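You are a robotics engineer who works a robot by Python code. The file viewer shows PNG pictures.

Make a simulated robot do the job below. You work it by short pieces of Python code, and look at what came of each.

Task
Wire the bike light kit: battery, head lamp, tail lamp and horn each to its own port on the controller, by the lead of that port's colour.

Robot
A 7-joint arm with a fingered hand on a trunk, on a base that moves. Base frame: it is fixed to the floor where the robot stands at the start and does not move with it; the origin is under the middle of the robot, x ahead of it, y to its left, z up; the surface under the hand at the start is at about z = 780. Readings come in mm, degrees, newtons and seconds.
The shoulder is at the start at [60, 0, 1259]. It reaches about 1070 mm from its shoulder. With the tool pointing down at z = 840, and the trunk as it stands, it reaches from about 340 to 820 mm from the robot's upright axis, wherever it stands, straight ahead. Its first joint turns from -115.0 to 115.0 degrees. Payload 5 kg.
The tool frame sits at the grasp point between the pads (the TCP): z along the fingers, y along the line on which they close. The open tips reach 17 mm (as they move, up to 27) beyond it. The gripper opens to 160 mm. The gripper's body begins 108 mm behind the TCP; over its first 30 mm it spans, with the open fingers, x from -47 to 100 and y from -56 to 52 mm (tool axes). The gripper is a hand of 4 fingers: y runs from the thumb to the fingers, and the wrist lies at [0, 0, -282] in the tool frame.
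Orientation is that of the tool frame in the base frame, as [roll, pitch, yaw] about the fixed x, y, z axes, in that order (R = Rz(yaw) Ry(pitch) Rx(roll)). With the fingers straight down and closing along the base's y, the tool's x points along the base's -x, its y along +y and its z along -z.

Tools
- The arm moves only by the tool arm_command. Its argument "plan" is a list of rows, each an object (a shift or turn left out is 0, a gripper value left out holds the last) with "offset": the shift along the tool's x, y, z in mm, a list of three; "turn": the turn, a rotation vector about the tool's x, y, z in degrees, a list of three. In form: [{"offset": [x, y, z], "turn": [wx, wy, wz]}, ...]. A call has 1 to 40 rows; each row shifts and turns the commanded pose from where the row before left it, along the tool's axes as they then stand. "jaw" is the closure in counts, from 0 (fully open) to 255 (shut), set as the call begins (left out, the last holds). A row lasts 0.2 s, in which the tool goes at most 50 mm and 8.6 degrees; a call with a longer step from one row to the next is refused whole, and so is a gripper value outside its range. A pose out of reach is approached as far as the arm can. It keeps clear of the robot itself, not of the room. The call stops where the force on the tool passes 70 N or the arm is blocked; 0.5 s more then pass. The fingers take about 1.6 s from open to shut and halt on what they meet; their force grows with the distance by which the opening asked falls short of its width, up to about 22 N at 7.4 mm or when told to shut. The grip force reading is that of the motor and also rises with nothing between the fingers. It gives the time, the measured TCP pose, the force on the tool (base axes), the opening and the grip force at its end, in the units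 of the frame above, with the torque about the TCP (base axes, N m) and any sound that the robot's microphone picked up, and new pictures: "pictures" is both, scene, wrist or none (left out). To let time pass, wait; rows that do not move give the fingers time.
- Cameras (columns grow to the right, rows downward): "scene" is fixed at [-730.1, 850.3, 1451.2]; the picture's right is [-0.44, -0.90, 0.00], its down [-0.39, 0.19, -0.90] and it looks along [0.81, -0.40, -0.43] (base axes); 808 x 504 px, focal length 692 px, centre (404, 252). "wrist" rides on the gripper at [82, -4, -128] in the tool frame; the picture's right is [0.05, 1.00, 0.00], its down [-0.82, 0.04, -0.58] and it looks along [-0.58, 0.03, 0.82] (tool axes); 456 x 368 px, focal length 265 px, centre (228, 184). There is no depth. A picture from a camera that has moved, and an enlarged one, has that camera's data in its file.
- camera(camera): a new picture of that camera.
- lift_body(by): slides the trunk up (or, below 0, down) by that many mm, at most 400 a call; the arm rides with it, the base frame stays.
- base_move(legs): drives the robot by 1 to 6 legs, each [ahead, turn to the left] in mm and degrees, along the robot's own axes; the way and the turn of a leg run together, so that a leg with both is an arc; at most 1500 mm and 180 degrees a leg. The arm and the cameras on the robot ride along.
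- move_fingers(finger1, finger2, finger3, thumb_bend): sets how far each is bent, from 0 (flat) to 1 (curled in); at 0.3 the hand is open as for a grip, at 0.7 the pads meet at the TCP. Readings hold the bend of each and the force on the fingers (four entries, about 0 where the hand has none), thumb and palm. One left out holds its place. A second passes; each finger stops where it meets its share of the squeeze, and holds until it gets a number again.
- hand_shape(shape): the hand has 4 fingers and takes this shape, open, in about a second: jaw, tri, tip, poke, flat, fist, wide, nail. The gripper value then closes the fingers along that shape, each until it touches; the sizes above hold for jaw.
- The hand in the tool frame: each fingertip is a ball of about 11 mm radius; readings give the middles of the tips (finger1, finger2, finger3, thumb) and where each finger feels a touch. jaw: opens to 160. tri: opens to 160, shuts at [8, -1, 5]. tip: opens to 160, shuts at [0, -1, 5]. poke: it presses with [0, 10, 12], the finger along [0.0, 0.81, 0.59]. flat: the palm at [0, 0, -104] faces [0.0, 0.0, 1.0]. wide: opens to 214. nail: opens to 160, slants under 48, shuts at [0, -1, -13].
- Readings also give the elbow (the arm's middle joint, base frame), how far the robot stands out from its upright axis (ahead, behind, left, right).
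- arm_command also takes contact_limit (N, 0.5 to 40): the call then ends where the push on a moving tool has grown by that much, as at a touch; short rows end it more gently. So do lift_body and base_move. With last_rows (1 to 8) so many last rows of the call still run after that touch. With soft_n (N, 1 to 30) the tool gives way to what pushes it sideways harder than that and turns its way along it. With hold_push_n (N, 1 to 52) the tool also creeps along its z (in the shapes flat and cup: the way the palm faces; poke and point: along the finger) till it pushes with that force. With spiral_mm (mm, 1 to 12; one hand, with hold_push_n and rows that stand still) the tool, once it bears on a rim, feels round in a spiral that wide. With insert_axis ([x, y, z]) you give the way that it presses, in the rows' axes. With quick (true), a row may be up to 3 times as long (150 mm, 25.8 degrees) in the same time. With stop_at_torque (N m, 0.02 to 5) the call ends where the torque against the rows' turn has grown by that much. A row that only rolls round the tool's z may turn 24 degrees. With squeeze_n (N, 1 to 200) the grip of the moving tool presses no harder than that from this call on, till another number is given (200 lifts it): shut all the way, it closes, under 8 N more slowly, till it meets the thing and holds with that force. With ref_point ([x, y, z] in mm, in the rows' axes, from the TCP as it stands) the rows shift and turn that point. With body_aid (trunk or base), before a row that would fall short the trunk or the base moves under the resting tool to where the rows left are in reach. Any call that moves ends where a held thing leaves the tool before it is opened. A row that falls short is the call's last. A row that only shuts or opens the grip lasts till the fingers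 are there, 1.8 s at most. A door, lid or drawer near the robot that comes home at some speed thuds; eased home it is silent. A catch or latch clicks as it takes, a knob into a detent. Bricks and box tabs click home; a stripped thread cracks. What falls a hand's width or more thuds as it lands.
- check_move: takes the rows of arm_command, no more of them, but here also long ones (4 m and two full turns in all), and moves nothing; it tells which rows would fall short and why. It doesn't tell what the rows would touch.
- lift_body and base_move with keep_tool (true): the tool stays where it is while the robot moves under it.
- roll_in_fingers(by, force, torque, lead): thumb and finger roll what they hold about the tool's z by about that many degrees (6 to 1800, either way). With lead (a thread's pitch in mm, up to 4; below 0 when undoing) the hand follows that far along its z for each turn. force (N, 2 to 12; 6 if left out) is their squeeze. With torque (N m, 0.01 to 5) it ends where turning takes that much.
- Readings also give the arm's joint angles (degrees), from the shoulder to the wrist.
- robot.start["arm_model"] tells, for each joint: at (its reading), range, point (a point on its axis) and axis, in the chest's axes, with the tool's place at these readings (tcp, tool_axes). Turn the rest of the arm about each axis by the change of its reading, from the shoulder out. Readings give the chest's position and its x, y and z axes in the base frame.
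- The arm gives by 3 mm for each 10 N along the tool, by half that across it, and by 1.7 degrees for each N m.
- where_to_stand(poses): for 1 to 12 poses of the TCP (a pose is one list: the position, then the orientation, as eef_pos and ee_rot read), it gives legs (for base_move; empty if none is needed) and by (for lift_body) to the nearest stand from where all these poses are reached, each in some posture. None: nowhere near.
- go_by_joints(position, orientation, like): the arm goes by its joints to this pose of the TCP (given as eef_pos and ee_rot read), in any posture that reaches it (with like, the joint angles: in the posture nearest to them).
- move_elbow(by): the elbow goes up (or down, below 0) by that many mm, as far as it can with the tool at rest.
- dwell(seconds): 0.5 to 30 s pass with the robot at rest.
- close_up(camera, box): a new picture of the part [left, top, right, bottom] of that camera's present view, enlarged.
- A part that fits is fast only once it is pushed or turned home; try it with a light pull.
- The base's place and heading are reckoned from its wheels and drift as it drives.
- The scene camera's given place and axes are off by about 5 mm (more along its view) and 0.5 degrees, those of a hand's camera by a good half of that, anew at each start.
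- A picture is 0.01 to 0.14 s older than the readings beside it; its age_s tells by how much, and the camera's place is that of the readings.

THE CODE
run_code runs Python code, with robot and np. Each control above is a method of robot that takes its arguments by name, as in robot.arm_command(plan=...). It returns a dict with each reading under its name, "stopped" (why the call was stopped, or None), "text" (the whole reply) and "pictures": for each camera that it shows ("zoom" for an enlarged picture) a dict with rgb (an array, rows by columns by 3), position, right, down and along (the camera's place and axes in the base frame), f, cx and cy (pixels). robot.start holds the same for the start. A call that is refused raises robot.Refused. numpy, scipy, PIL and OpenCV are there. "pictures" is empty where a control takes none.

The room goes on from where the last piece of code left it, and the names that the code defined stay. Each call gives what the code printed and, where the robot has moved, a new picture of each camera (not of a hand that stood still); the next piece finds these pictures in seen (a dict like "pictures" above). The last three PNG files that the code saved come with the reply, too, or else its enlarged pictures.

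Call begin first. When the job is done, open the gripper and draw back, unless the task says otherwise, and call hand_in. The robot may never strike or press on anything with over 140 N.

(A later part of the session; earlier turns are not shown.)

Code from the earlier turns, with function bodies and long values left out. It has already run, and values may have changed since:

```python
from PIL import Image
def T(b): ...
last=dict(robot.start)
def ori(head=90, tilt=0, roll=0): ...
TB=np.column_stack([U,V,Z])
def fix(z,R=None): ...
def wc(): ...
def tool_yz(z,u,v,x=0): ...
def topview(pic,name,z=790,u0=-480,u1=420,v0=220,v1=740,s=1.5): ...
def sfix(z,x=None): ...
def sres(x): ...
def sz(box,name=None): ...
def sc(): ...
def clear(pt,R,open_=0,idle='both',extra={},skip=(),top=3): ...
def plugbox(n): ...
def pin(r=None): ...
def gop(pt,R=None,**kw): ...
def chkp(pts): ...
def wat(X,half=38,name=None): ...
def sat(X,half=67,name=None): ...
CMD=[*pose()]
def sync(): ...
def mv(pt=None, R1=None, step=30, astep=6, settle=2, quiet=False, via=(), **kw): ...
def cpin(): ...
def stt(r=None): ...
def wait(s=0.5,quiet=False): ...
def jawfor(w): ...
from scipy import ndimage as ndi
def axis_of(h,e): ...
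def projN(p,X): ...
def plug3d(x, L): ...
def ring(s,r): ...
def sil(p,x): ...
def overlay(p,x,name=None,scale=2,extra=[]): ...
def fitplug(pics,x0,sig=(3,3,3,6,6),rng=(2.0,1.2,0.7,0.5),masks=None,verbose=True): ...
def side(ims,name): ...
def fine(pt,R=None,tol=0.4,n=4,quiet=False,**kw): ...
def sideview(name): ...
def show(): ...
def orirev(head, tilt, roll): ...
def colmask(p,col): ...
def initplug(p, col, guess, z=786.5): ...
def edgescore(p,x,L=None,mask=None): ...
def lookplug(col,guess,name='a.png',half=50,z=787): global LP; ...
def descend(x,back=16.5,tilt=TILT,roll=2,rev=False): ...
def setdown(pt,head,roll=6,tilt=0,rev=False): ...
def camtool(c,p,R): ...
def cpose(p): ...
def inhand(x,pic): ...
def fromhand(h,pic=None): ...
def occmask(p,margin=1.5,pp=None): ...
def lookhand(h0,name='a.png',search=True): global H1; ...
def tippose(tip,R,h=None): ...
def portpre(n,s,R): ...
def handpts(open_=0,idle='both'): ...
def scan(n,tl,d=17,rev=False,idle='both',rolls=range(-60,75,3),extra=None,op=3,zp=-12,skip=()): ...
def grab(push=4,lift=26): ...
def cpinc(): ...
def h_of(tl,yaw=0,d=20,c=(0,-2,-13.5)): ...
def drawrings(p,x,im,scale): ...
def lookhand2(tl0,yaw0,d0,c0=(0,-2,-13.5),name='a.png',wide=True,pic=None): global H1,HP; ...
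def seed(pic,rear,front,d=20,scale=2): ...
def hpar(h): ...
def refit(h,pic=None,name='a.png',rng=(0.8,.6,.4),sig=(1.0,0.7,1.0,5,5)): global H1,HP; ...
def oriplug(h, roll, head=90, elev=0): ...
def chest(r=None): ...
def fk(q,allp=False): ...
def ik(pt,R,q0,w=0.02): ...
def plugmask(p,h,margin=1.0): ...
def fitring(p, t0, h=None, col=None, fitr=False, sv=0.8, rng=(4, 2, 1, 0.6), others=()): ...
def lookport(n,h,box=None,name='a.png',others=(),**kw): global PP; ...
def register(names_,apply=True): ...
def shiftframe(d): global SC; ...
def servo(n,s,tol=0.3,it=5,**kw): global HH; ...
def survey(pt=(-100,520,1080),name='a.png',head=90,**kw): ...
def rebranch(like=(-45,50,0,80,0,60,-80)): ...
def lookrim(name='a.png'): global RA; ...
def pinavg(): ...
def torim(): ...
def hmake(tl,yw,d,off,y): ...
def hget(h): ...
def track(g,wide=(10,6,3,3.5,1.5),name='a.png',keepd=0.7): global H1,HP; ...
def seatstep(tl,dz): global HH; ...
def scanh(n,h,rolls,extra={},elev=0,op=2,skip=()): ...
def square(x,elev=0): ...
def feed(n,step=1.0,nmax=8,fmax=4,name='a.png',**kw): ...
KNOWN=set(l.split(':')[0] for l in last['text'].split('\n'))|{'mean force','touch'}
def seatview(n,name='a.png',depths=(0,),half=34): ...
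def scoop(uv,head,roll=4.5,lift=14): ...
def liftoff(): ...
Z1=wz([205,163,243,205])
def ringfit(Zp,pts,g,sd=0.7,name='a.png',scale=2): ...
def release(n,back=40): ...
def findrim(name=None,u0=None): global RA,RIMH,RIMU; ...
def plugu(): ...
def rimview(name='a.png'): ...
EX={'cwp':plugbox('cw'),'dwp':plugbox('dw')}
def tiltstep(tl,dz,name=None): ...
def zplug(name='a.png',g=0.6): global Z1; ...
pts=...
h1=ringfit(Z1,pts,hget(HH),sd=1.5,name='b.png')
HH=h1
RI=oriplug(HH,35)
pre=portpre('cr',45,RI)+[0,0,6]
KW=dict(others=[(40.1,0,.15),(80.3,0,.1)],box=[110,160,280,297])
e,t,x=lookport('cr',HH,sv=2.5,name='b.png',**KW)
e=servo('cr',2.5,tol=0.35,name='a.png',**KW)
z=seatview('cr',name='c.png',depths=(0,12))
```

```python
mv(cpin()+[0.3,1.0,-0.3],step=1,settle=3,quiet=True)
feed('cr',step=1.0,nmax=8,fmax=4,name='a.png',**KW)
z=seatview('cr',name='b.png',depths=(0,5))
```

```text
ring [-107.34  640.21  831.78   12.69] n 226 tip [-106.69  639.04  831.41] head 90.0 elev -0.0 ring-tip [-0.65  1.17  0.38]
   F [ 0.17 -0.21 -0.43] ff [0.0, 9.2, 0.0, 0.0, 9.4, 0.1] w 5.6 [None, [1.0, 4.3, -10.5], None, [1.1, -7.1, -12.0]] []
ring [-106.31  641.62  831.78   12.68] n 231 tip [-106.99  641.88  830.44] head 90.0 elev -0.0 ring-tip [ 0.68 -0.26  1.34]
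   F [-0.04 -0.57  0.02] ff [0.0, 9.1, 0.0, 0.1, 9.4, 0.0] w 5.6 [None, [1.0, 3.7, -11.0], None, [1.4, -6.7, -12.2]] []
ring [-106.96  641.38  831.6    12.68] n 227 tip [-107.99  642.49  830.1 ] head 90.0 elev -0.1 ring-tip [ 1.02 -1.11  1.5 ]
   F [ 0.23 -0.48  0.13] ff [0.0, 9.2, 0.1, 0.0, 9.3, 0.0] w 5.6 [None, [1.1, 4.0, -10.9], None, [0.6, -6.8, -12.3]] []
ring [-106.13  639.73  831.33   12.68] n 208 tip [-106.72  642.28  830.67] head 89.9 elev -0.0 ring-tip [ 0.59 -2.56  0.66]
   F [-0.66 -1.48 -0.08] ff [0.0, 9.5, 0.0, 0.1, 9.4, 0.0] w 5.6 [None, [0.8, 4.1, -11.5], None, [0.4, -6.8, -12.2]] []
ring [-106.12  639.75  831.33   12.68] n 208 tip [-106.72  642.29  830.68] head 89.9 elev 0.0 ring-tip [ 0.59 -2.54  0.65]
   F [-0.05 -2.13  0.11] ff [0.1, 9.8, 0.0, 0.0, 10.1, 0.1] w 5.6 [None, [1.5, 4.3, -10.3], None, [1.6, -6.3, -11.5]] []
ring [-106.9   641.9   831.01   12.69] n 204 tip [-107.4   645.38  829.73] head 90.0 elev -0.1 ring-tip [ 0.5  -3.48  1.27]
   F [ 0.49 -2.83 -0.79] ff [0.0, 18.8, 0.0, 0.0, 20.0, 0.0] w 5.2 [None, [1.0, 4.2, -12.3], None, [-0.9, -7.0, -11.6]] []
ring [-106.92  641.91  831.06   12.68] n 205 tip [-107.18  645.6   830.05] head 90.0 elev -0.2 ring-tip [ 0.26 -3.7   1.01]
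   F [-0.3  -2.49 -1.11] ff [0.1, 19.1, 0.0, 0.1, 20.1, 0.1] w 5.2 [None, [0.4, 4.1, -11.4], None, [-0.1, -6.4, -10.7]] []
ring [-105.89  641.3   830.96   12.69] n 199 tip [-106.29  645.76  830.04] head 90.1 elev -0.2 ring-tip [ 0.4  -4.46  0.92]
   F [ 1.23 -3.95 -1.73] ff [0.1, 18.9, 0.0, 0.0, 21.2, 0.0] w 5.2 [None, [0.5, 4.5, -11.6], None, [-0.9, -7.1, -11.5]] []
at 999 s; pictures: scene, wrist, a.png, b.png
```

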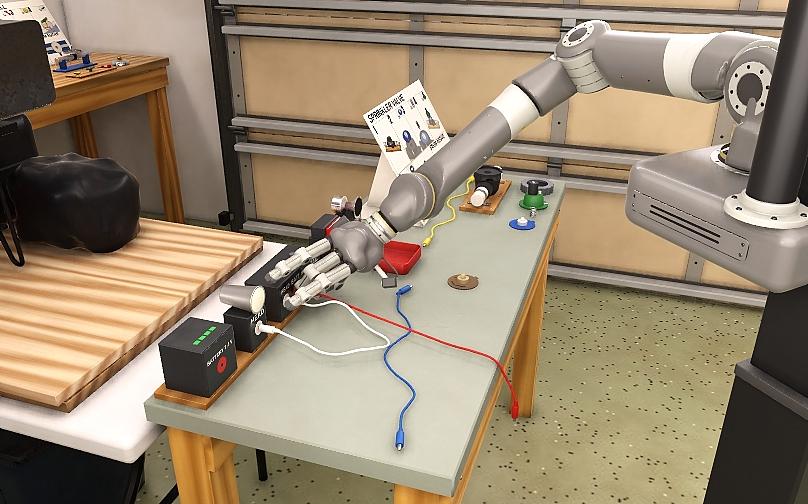

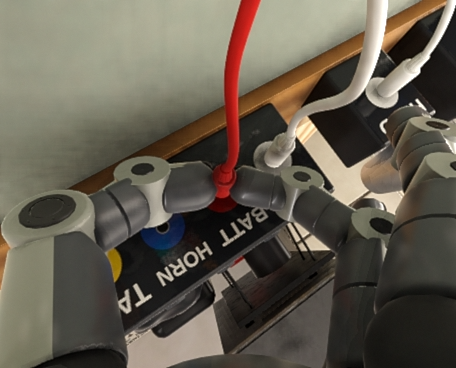

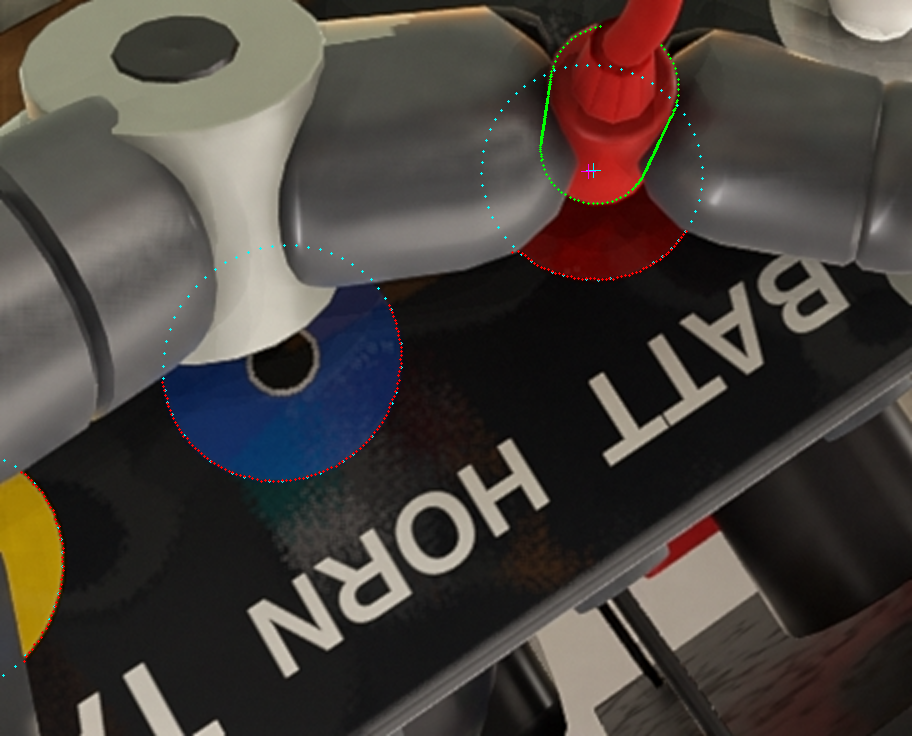

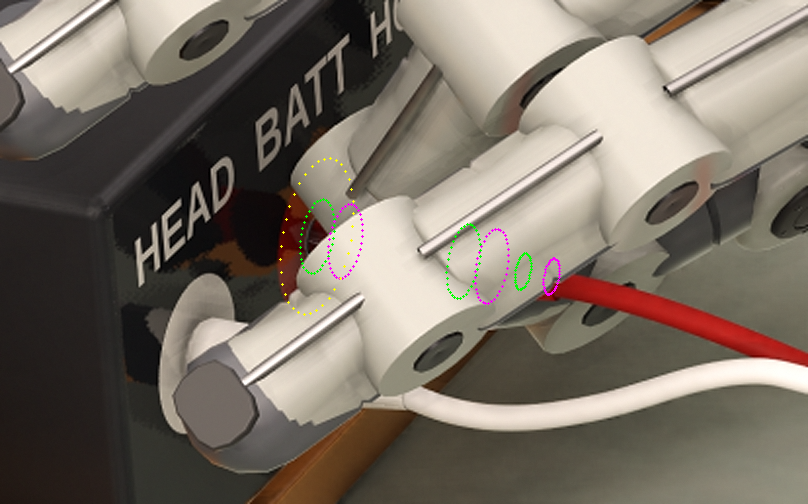

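```python
mv(cpin()+[0.3,0,-0.4],step=1,settle=3,quiet=True)
feed('cr',step=1.0,nmax=8,fmax=12,name='a.png',**KW)
z=seatview('cr',name='b.png',depths=(0,5))
```

```text
ring [-105.92  641.34  830.99   12.69] n 199 tip [-106.22  646.08  830.02] head 90.1 elev -0.2 ring-tip [ 0.31 -4.75  0.96]
   F [-0.03 -5.37 -1.79] ff [0.1, 19.4, 0.1, 0.0, 21.0, 0.1] w 5.3 [None, [-0.1, 4.9, -11.0], None, [-0.8, -7.3, -11.3]] []
ring [-107.91  640.73  831.98   12.69] n 198 tip [-108.3   646.75  830.94] head 90.1 elev -0.3 ring-tip [ 0.38 -6.01  1.04]
   F [ 1.13 -6.53 -1.44] ff [0.0, 19.8, 0.1, 0.1, 21.7, 0.0] w 5.3 [None, [-0.2, 3.6, -10.6], None, [-1.0, -6.7, -10.4]] []
ring [-107.86  640.74  832.01   12.69] n 196 tip [-108.25  646.96  830.95] head 90.1 elev -0.2 ring-tip [ 0.39 -6.22  1.06]
   F [ 0.92 -7.51 -1.29] ff [0.0, 20.0, 0.0, 0.0, 21.9, 0.0] w 5.3 [None, [0.1, 4.4, -10.6], None, [-0.8, -7.2, -11.2]] []
ring [-107.51  641.74  831.35   12.69] n 191 tip [-107.74  649.11  830.23] head 90.1 elev -0.2 ring-tip [ 0.23 -7.37  1.12]
   F [ -0.48 -10.11  -1.45] ff [0.0, 21.1, 0.0, 0.1, 21.7, 0.0] w 5.3 [None, [0.0, 3.4, -11.4], None, [-1.5, -6.9, -11.2]] []
ring [-107.53  641.61  831.36   12.69] n 191 tip [-107.74  649.25  830.22] head 90.1 elev -0.2 ring-tip [ 0.21 -7.64  1.14]
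   F [  0.19 -10.65  -0.65] ff [0.0, 21.2, 0.0, 0.1, 21.7, 0.1] w 5.3 [None, [-0.4, 4.4, -10.8], None, [-1.0, -7.6, -10.7]] []
ring [-107.55  641.49  831.32   12.68] n 186 tip [-107.78  651.44  830.25] head 90.0 elev -0.2 ring-tip [ 0.23 -9.95  1.07]
   F [-0.42 -8.63 -1.21] ff [0.0, 21.2, 0.0, 0.0, 21.9, 0.0] w 5.3 [None, [0.1, 4.4, -11.8], None, [-1.3, -6.9, -10.8]] []
ring [-106.19  640.78  831.04   12.68] n 183 tip [-106.51  651.67  829.98] head 90.0 elev -0.1 ring-tip [  0.31 -10.9    1.07]
   F [ 0.84 -8.58 -1.4 ] ff [0.0, 21.0, 0.1, 0.0, 22.4, 0.0] w 5.3 [None, [0.1, 4.3, -10.6], None, [-1.1, -6.5, -10.4]] ['heard: snap']
at 1011 s; pictures: scene, wrist, a.png, b.png
```

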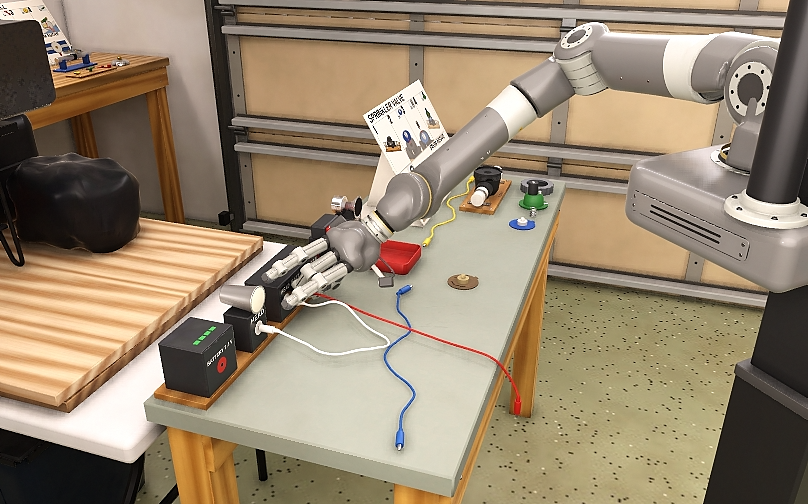

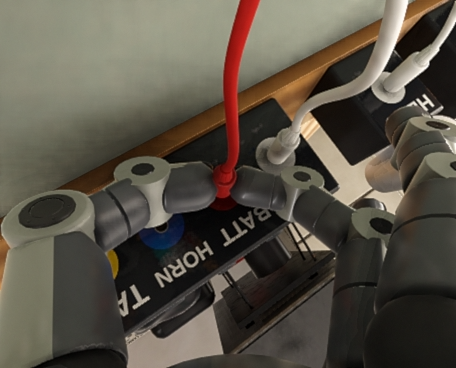

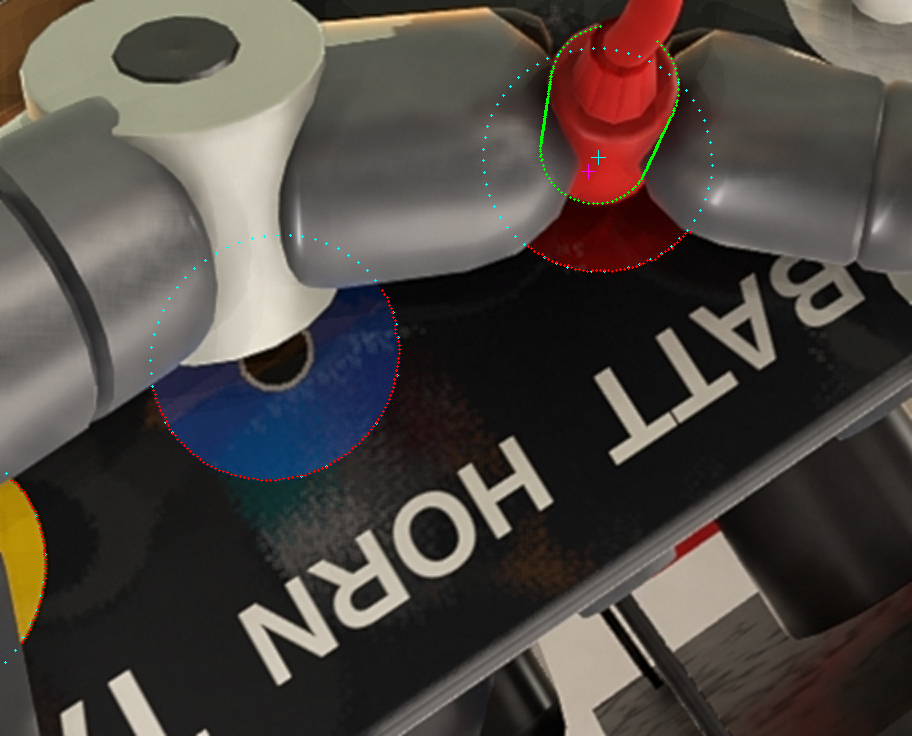

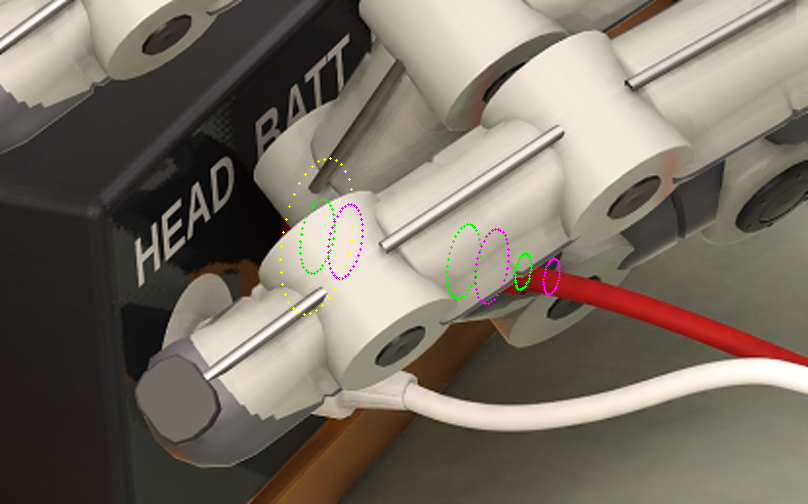

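```python
def pulltest(extra_mm=1):
    if extra_mm:
        r=mv(cpin()+[0,extra_mm,0],step=0.5,settle=3,quiet=True);print('push',pin(r),T(r['mean force']))
    for i in range(9):
        r=mv(cpin()+[0,-1,0],step=0.5,settle=3,quiet=True)
        F=T(r['mean force']);extra=[l for l in r['text'].split('\n') if l.split(':')[0] not in KNOWN]
        print(pin(r),F,extra)
        if F[1]>1.5:break
    r=mv(cpin()+[0,1.2,0],step=0.5,settle=3,quiet=True);print(T(r['mean force']))
pulltest()
release('cr')
```

```text
push [-104.95  623.67  831.02] [ 0.85 -7.97 -3.02]
[-104.8   623.82  830.92] [-0.92 -8.28 -1.01] []
[-104.72  623.75  831.22] [-0.06 -6.2  -2.71] []
[-104.61  623.69  831.18] [-0.49 -3.85 -1.43] []
[-104.57  623.45  831.29] [-0.12 -1.56 -0.49] []
[-104.83  624.93  830.51] [ 0.09 -0.87 -2.16] []
[-105.05  624.7   830.41] [ 1.52  2.61 -0.83] []
[ 1.29  2.54 -0.62]
t 1027.1 pin [-105.74  624.56  830.41] err [-1.27  1.79  0.32] [ 0.21 -0.05 -0.11] F [0.06 0.78 0.4 ] w 20.1 gf 0.1 ff [0.0, 0.1, 0.0, 0.0, 0.1, 0.0]  
nail [[30.6, 124.7, -14.7], [-0.5, 19.5, -12.2], [-30.0, 124.4, -14.2], [0.1, -22.0, -14.2]] w 20.1 gf 0.1 [0.0, 0.1, 0.0, 0.0, 0.1, 0.0] None
t 1029.9 pin [-87.54 597.69 855.91] err [-2.01  0.38  1.46] [ 0.21 -0.05 -0.11] F [0.2  0.64 0.2 ] w 20.1 gf 0.0 ff [0.0, 0.0, 0.1, 0.1, 0.1, 0.0]
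at 1031 s; pictures: scene, wrist, a.png, b.png
```

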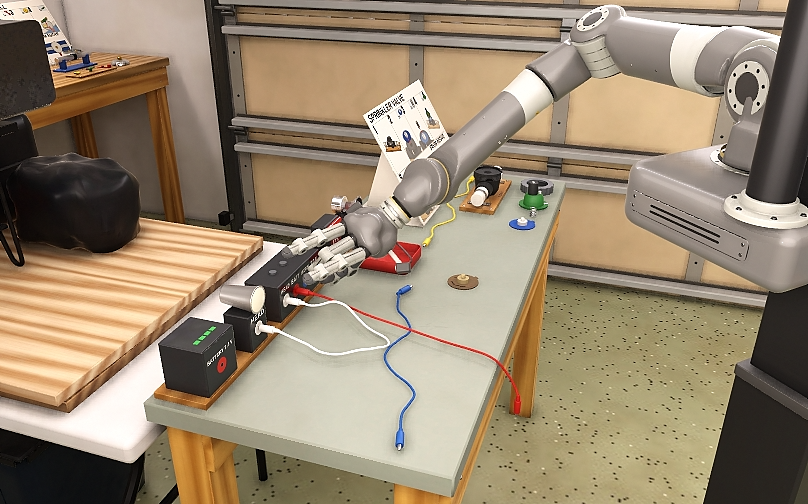

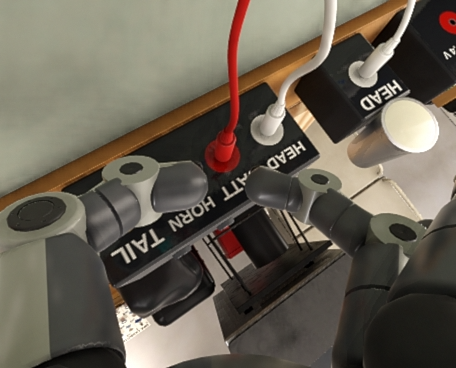

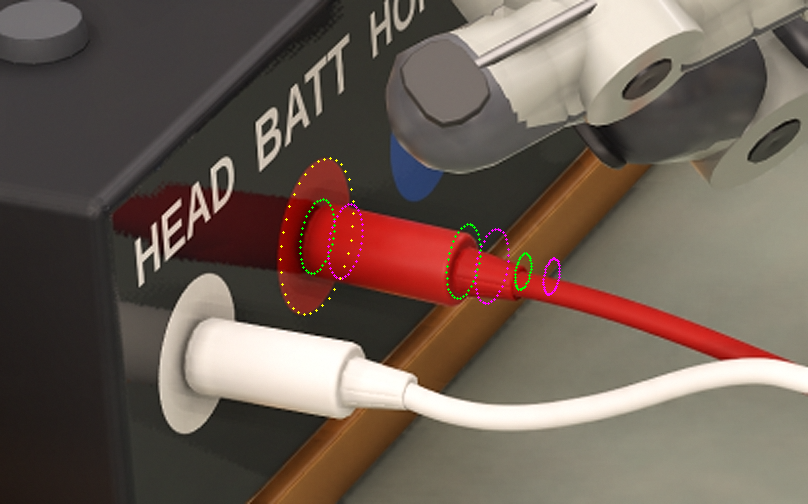

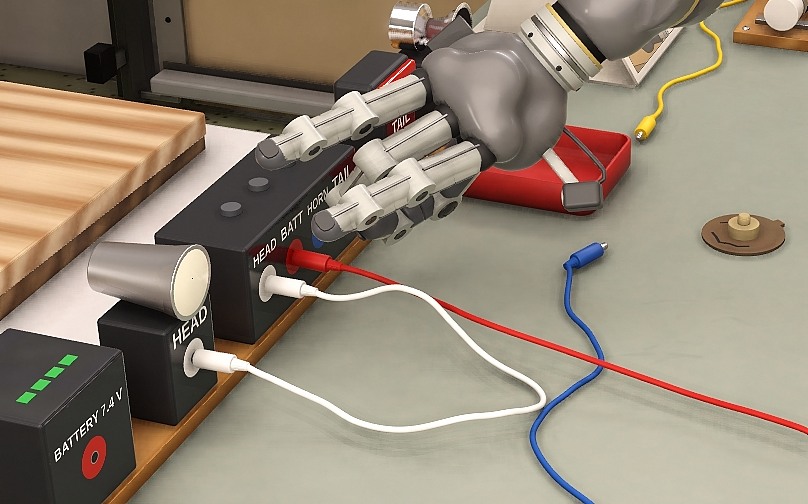

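```python
mv(cpin()+[15,-30,70],step=15,quiet=True)
PIN=np.array([0,-1.5,-7.])
mv([-100,450,980],ori(90,0,0),step=25,quiet=True)
A=survey((-130,420,1080),u0=-440,u1=240,v0=180,v1=660,s=1.7)
z=sat([-130,270,760],130);Image.fromarray(z['rgb']).save('b.png')
```

```text
at 1043 s; pictures: scene, wrist, a.png, b.png
```

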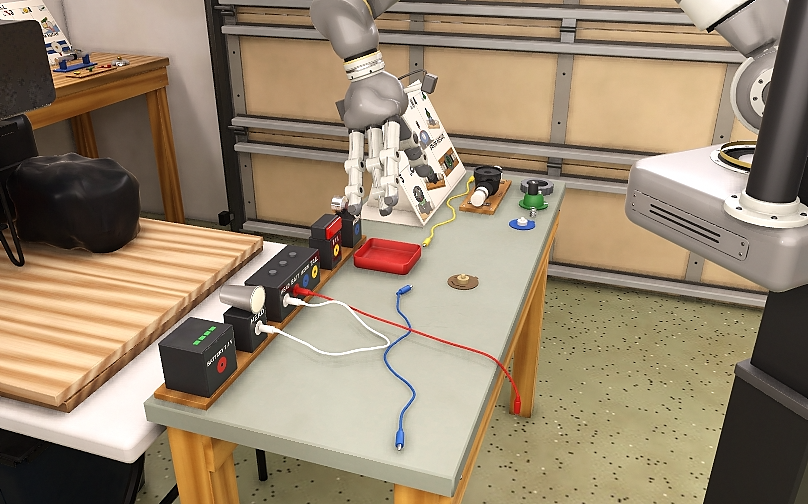

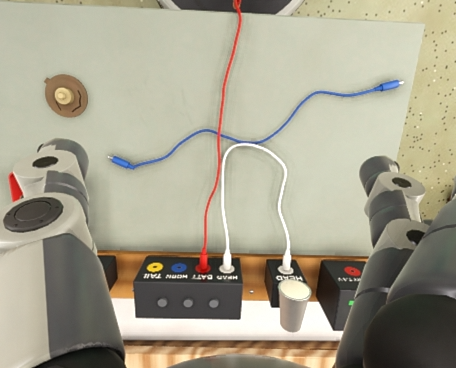

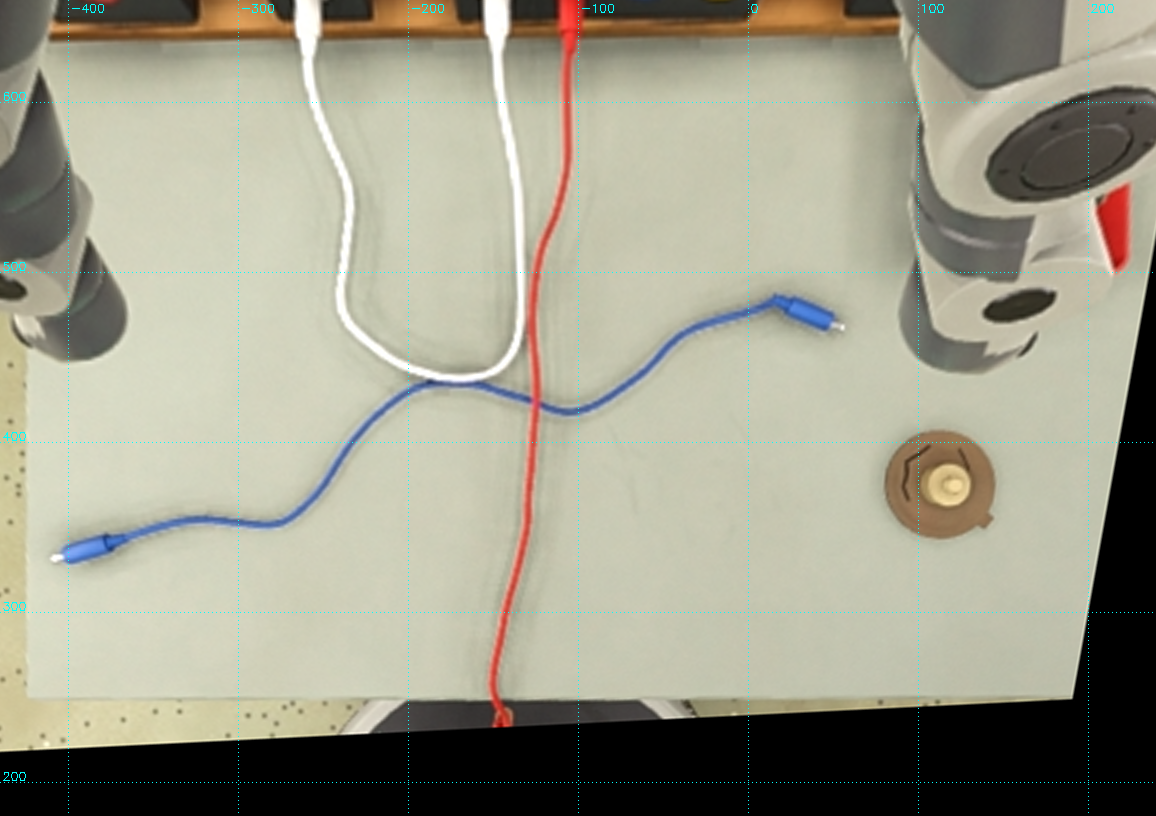

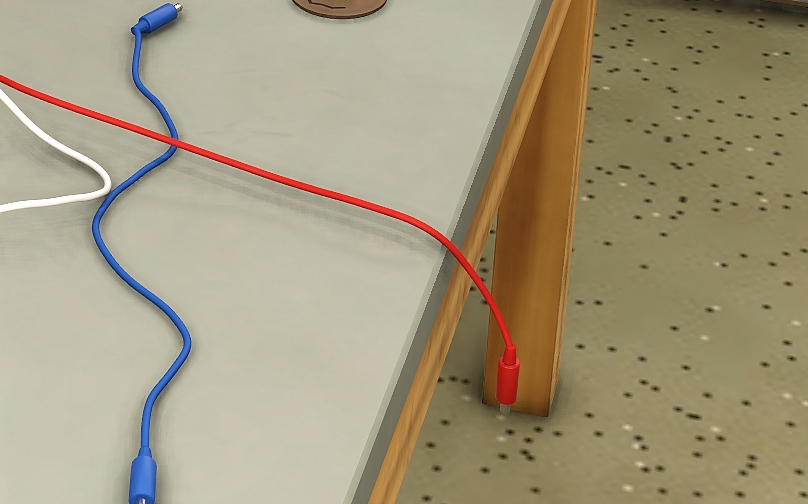

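```python
mv([-147,280,865],ori(262,0,3),via=[([-130,380,1000],ori(0,0,0)),([-145,300,940],ori(262,0,0))],astep=8,jaw=jawfor(26))
wait(0.5,True);A=wc();S=sat([-140,290,790],90)
def cable3d(col,pics,vs,u0,du=25,zr=(782,830)):
    ms=[ndi.distance_transform_edt(colmask(p,col))-ndi.distance_transform_edt(~colmask(p,col).astype(bool)) for p in pics]
    for v in vs:
        uu,zz=np.meshgrid(np.arange(u0-du,u0+du,0.5),np.arange(*zr,0.5));X=np.column_stack([uu.ravel(),0*uu.ravel()+v,zz.ravel()])@TB.T;s=0
        for p,m in zip(pics,ms):
            q=projN(p,X)-0.5;s=s+ndi.map_coordinates(m,[q[:,1],q[:,0]],order=1,cval=-99)*np.linalg.norm(X[0]-p['position'])/p['f']
        i=s.argmax();print(v,uu.ravel()[i],zz.ravel()[i],s[i].round(1))
cable3d('r',[A,S],(260,270,280,290,300,320),-145)
print(last['joint angles'])
```

```text
t 1049.1 pin [-146.85  280.67  863.82] err [ 0.14  0.67 -1.19] [ 0.11  0.08 -0.34] F [ 0.2   0.92 -0.3 ] w 25.4 gf 0.0 ff [0.1, 0.0, 0.1, 0.0, 0.1, 0.0]  
260 -151.5 795.0 4.4
270 -150.5 797.0 4.5
280 -148.5 797.5 4.4
290 -146.0 797.0 4.4
300 -144.5 797.5 4.4
320 -138.5 795.5 4.4
[-64.8, 42.6, -11.6, 129.8, 26.3, 12.0, 78.3]
at 1050 s; pictures: scene, wrist, 1288_zoom.png
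```

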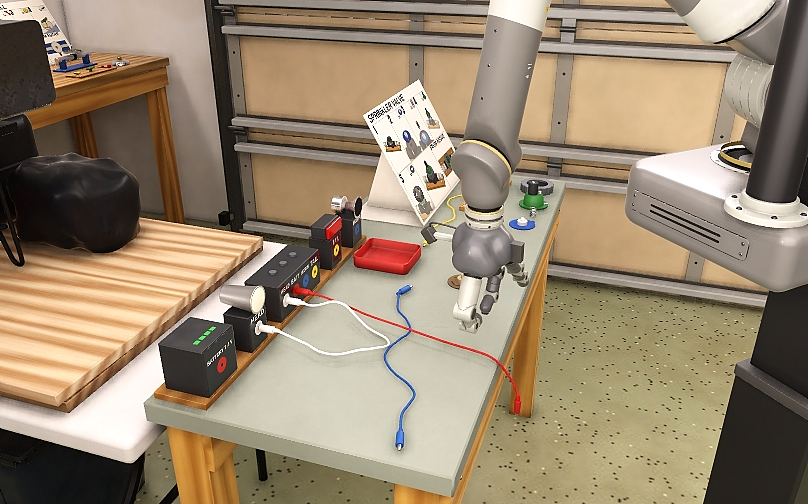

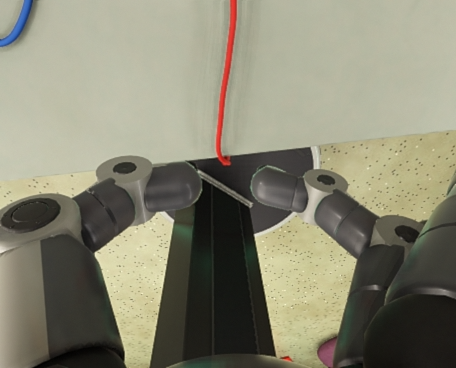

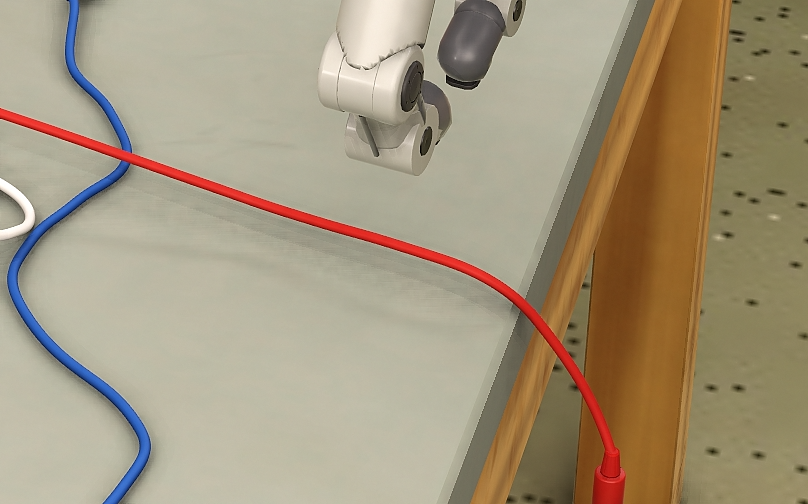

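```python
R=ori(264,0,3)
mv([-151,264,815],R,step=10,quiet=True)
e=np.array([-151,264,797.5])-pinavg()
mv(cpin()+e,step=3,settle=3,contact_limit=3);print(pinavg())
mv(jaw=255,squeeze_n=4,settle=8,quiet=True);show()
mv(cpin()+[0,4,40],step=5,contact_limit=3);show()
z=sat([-150,260,800],110);Image.fromarray(z['rgb']).save('b.png')
```

```text
t 1054.0 pin [-149.62  263.58  796.82] err [-1.4   0.63 -2.71] [ 0.32  0.17 -0.54] F [0.42 0.29 0.  ] w 25.4 gf 0.1 ff [0.0, 0.1, 0.1, 0.1, 0.1, 0.0]  
[-149.55  263.17  796.85]
nail [[29.0, 106.1, -1.3], [0.5, 8.5, -11.0], [-30.0, 105.8, 0.0], [0.1, -11.0, -13.0]] w 0.1 gf 4.3 [0.0, 0.1, 0.0, 0.1, 0.1, 0.0] None
t 1060.6 pin [-148.61  267.91  837.92] err [-0.39  0.95 -1.61] [ 0.32  0.17 -0.54] F [0.21 0.07 1.1 ] w 0.1 gf 4.2 ff [0.0, 0.1, 0.1, 0.0, 0.0, 0.0]  
nail [[29.0, 106.1, -1.3], [0.5, 8.5, -11.0], [-30.3, 105.2, -0.3], [0.1, -11.0, -13.0]] w 0.1 gf 4.2 [0.0, 0.1, 0.1, 0.0, 0.0, 0.0] None
at 1061 s; pictures: scene, wrist, b.png
```

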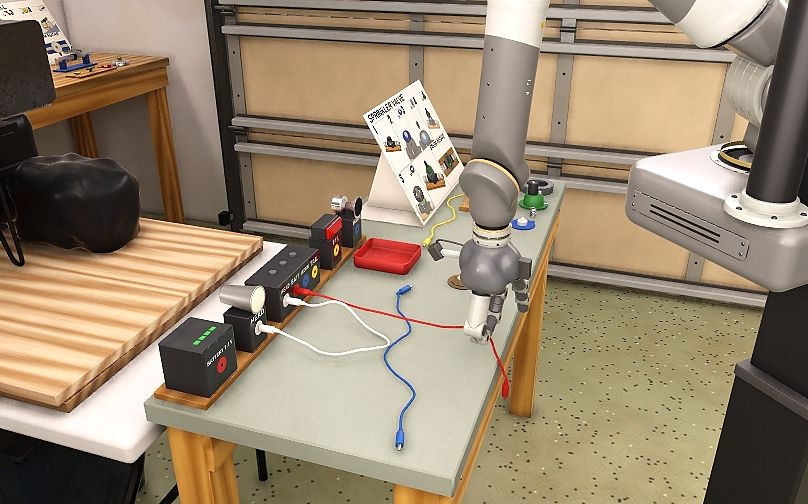

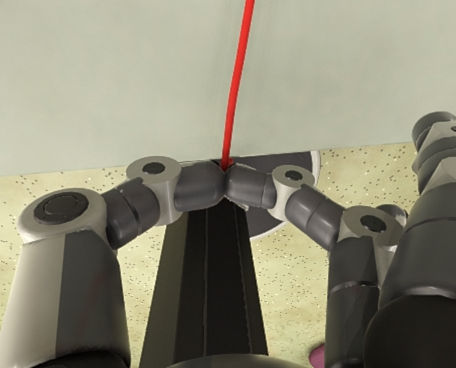

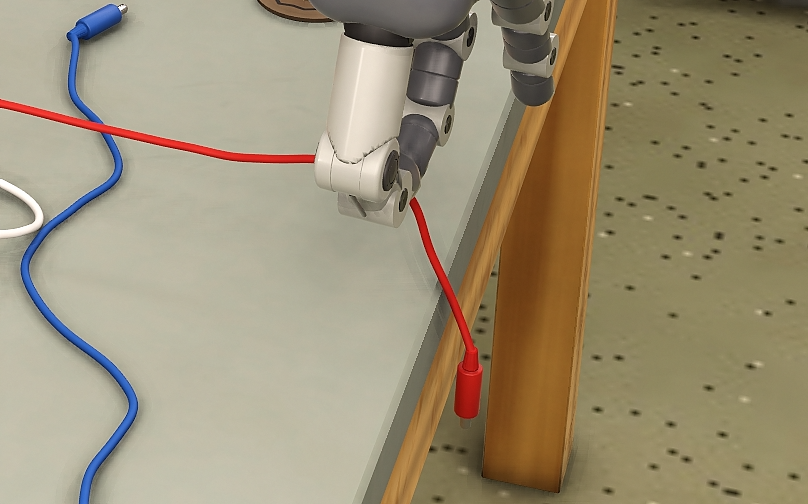

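```python
mv([-148,283,928],step=8,contact_limit=3,quiet=True)
mv([-110,320,928],ori(300,0,3),step=8,astep=4,quiet=True)
mv([-10,328,925],ori(360,0,3),step=8,astep=4,quiet=True)
wait(1,True)
z=sat([-20,340,850],130);Image.fromarray(z['rgb']).save('a.png')
mv([-25,330,885],step=4,quiet=True)
mv([-55,330,845],step=4)
z=sat([-20,340,830],130);Image.fromarray(z['rgb']).save('b.png')
```

```text
t 1080.2 pin [-55.8  329.21 844.21] err [-0.79 -0.78 -0.79] [ 0.1  -0.   -0.24] F [-0.22  0.49 -0.3 ] w 0.1 gf 3.9 ff [0.1, 0.0, 0.1, 0.0, 0.0, 0.1]
at 1080 s; pictures: scene, wrist, a.png, b.png
```

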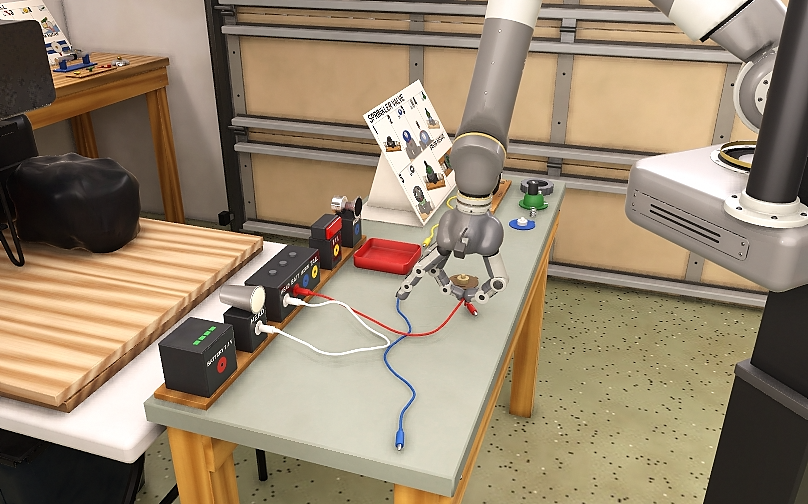

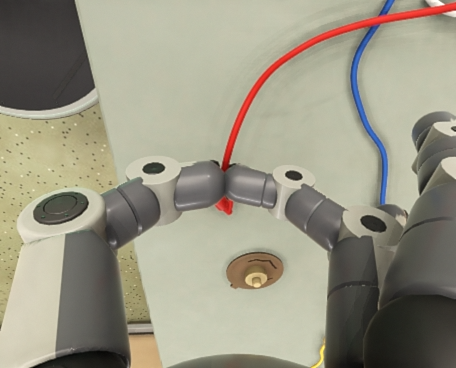

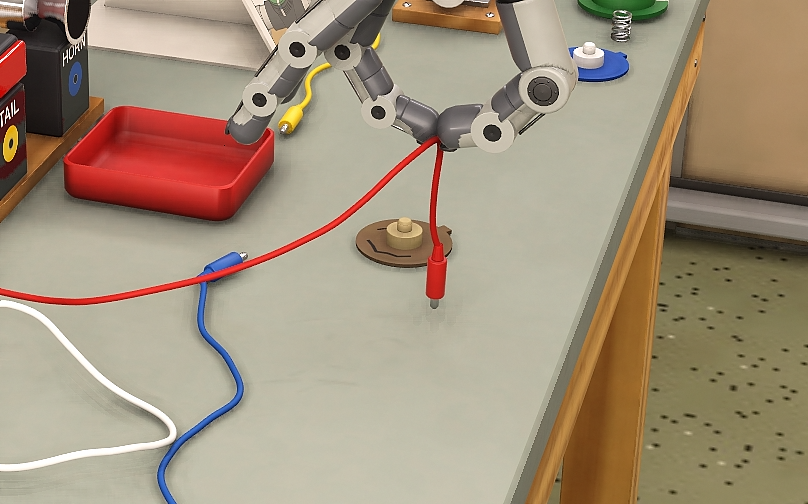

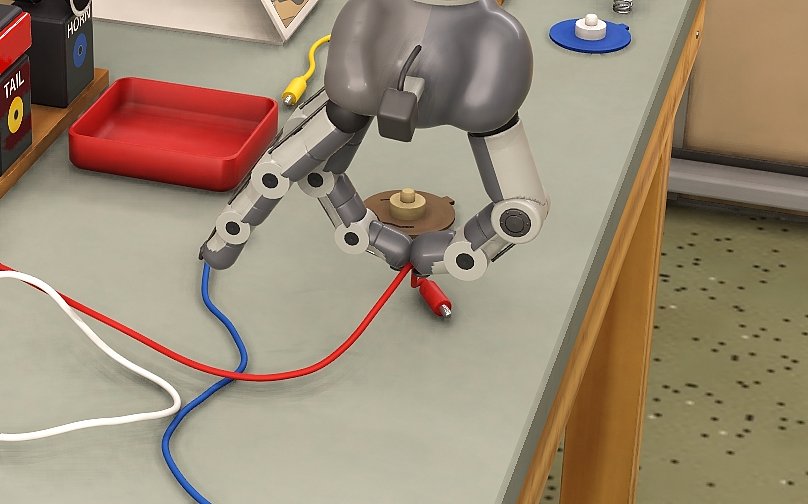

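```python
mv([15,335,925],via=[([-30,332,915],None)],step=8,quiet=True)
wait(1,True)
z=sat([10,335,830],80);Image.fromarray(z['rgb']).save('a.png')
mv([0,335,905],step=3,quiet=True)
mv([-30,335,892],step=3)
z=sat([0,335,830],80);Image.fromarray(z['rgb']).save('b.png')
```

```text
t 1091.1 pin [-30.72 332.82 889.91] err [-0.73 -2.17 -2.09] [ 0.1   0.1  -0.14] F [-0.21  0.07  0.5 ] w 0.1 gf 4.3 ff [0.1, 0.0, 0.0, 0.0, 0.1, 0.0]
at 1092 s; pictures: scene, wrist, a.png, b.png
```

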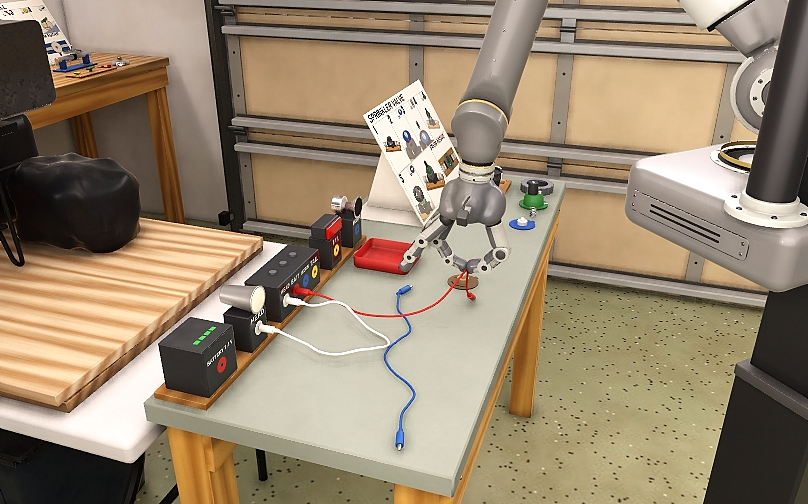

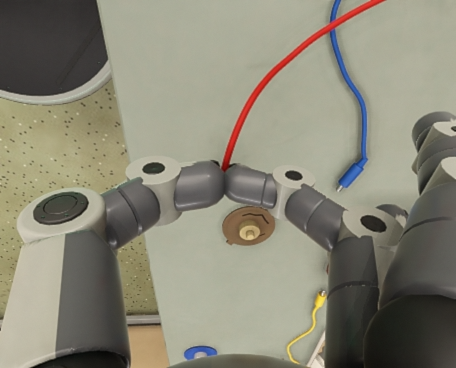

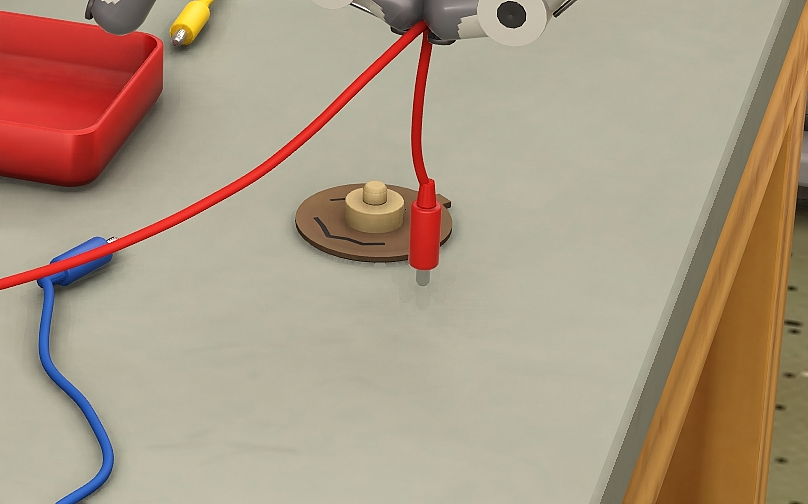

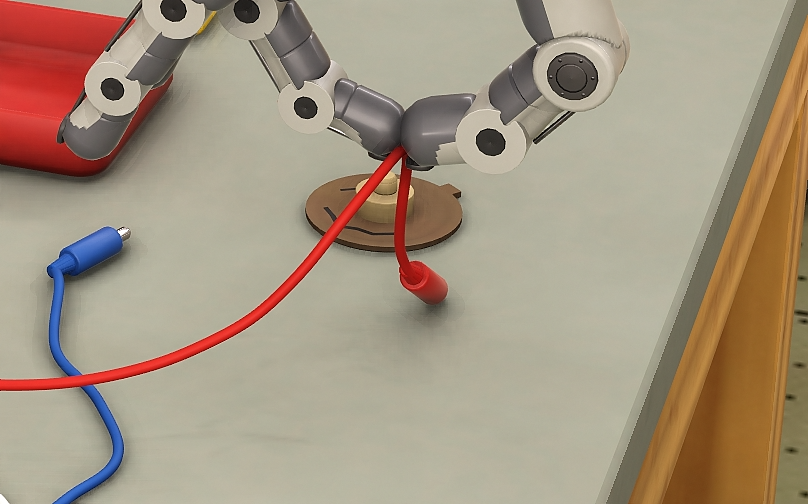

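```python
mv([-95,362,803],ori(355,0,6),via=[([-60,345,865],None),([-82,355,830],None)],step=4,contact_limit=3)
z=sat([-40,370,800],120);Image.fromarray(z['rgb']).save('a.png')
mv(cpin()+[0,0,-8],ori(355,0,8),step=3,contact_limit=2,quiet=True)
mv(jaw=jawfor(22),settle=8,quiet=True)
z=sat([-40,370,800],120);Image.fromarray(z['rgb']).save('b.png')
```

```text
t 1098.7 pin [-97.73 362.22 802.39] err [-2.74  0.26 -0.6 ] [ 0.33  0.27 -0.54] F [ 0.   -0.42 -0.7 ] w 0.1 gf 3.7 ff [0.1, 0.0, 0.0, 0.0, 0.0, 0.0]
at 1104 s; pictures: scene, wrist, a.png, b.png
```

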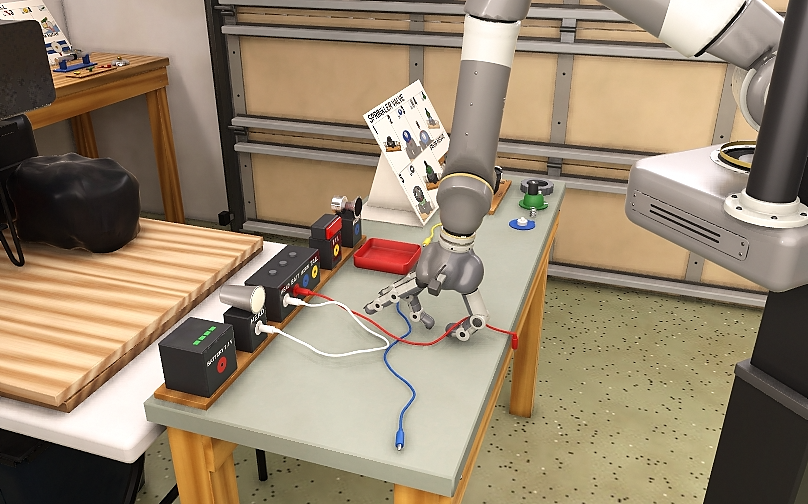

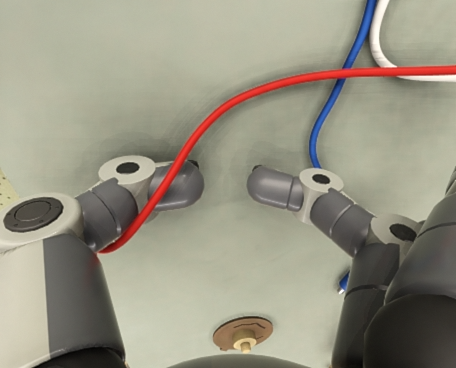

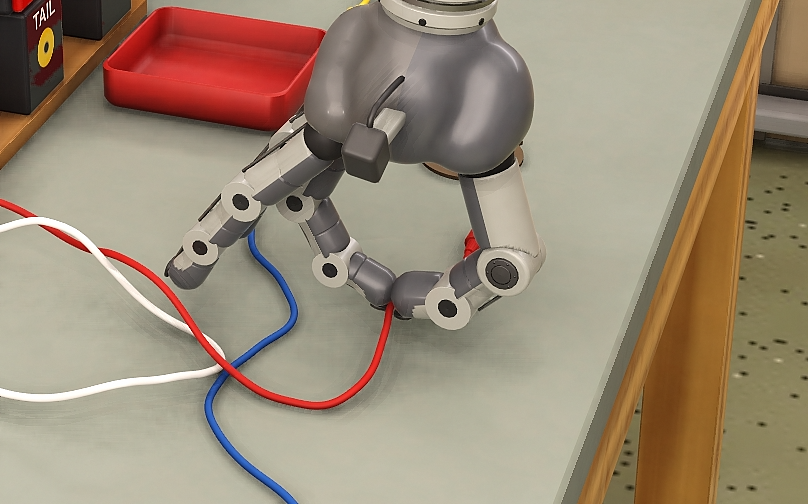

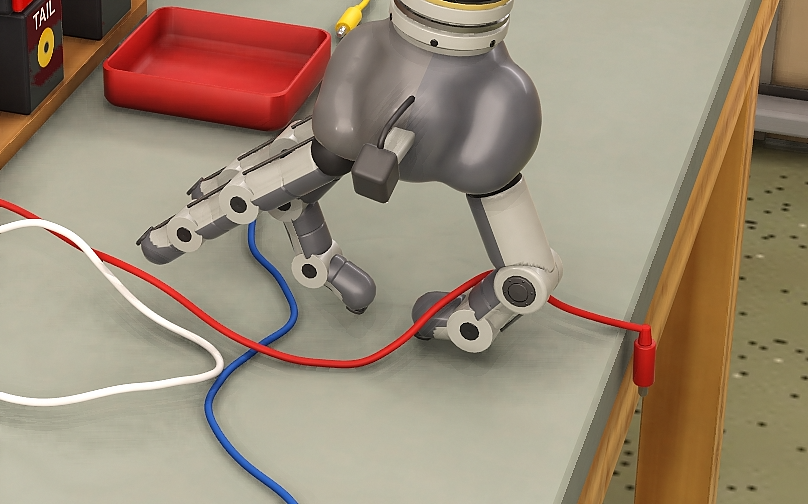

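```python
mv(jaw=255,squeeze_n=4,settle=8,quiet=True)
mv([-95,340,900],ori(335,0,3),step=6,astep=3,contact_limit=3)
mv([-70,340,935],ori(325,0,0),step=8,astep=3,quiet=True)
wait(0.5,True)
z=sat([-70,380,860],160);Image.fromarray(z['rgb']).save('a.png')
```

```text
t 1114.3 pin [-97.07 339.56 899.7 ] err [-2.07 -0.39 -0.29] [ 0.4   0.14 -0.34] F [0.28 0.57 0.1 ] w 0.2 gf 4.0 ff [0.0, 0.0, 0.0, 0.0, 0.0, 0.0]
at 1118 s; pictures: scene, wrist, a.png
```

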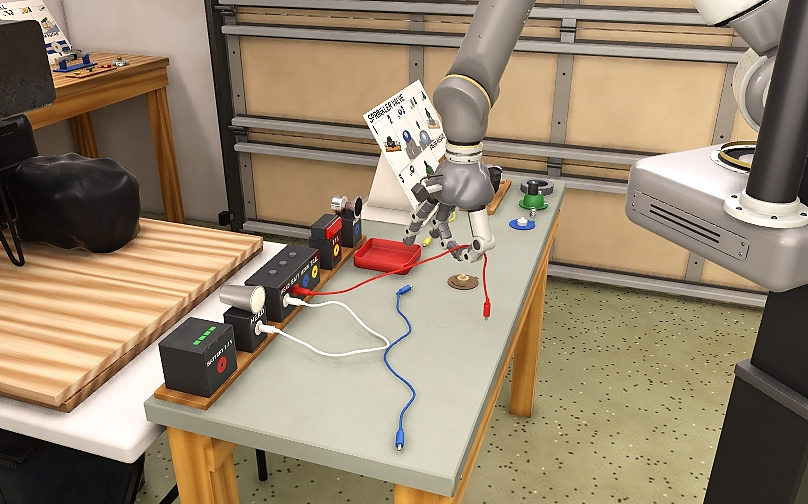

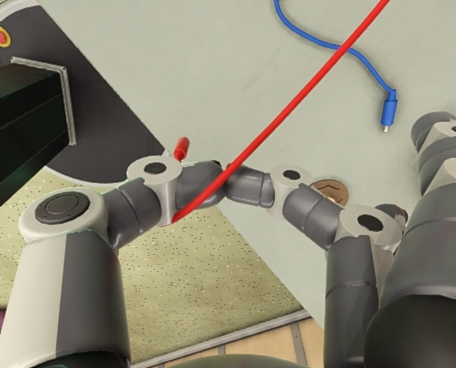

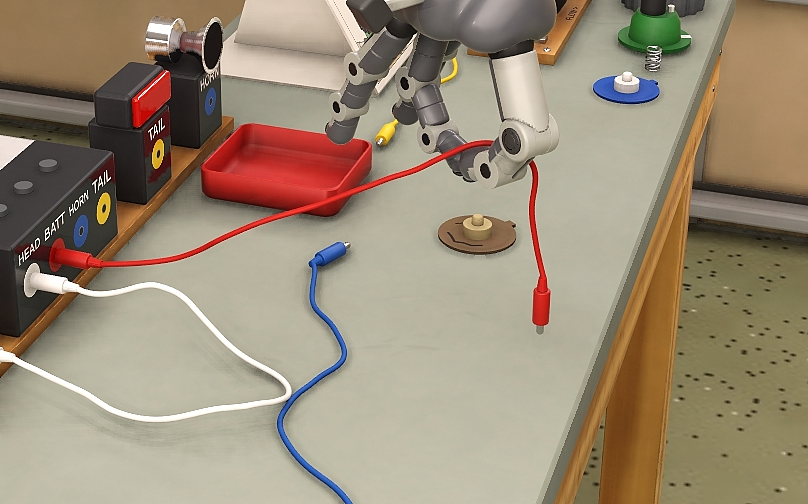

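```python
r=mv([20,350,950],ori(320,0,0),step=5,astep=3,contact_limit=2.5)
if not r['stopped']: r=mv([130,400,950],ori(325,0,0),step=5,astep=3,contact_limit=2.5)
wait(0.5,True)
z=sat([80,420,860],170);Image.fromarray(z['rgb']).save('a.png')
```

```text
t 1124.8 pin [ 17.36 348.94 948.2 ] err [-2.65 -1.04 -1.8 ] [ 0.21  0.09 -0.04] F [ 0.29 -0.7   0.7 ] w 0.2 gf 4.3 ff [0.0, 0.0, 0.0, 0.0, 0.0, 0.0]  
t 1130.8 pin [128.08 396.51 949.19] err [-1.93 -3.45 -0.8 ] [ 0.34  0.13 -0.34] F [-0.    0.14 -0.4 ] w 0.2 gf 3.8 ff [0.0, 0.1, 0.0, 0.1, 0.1, 0.0]
at 1132 s; pictures: scene, wrist, a.png
```

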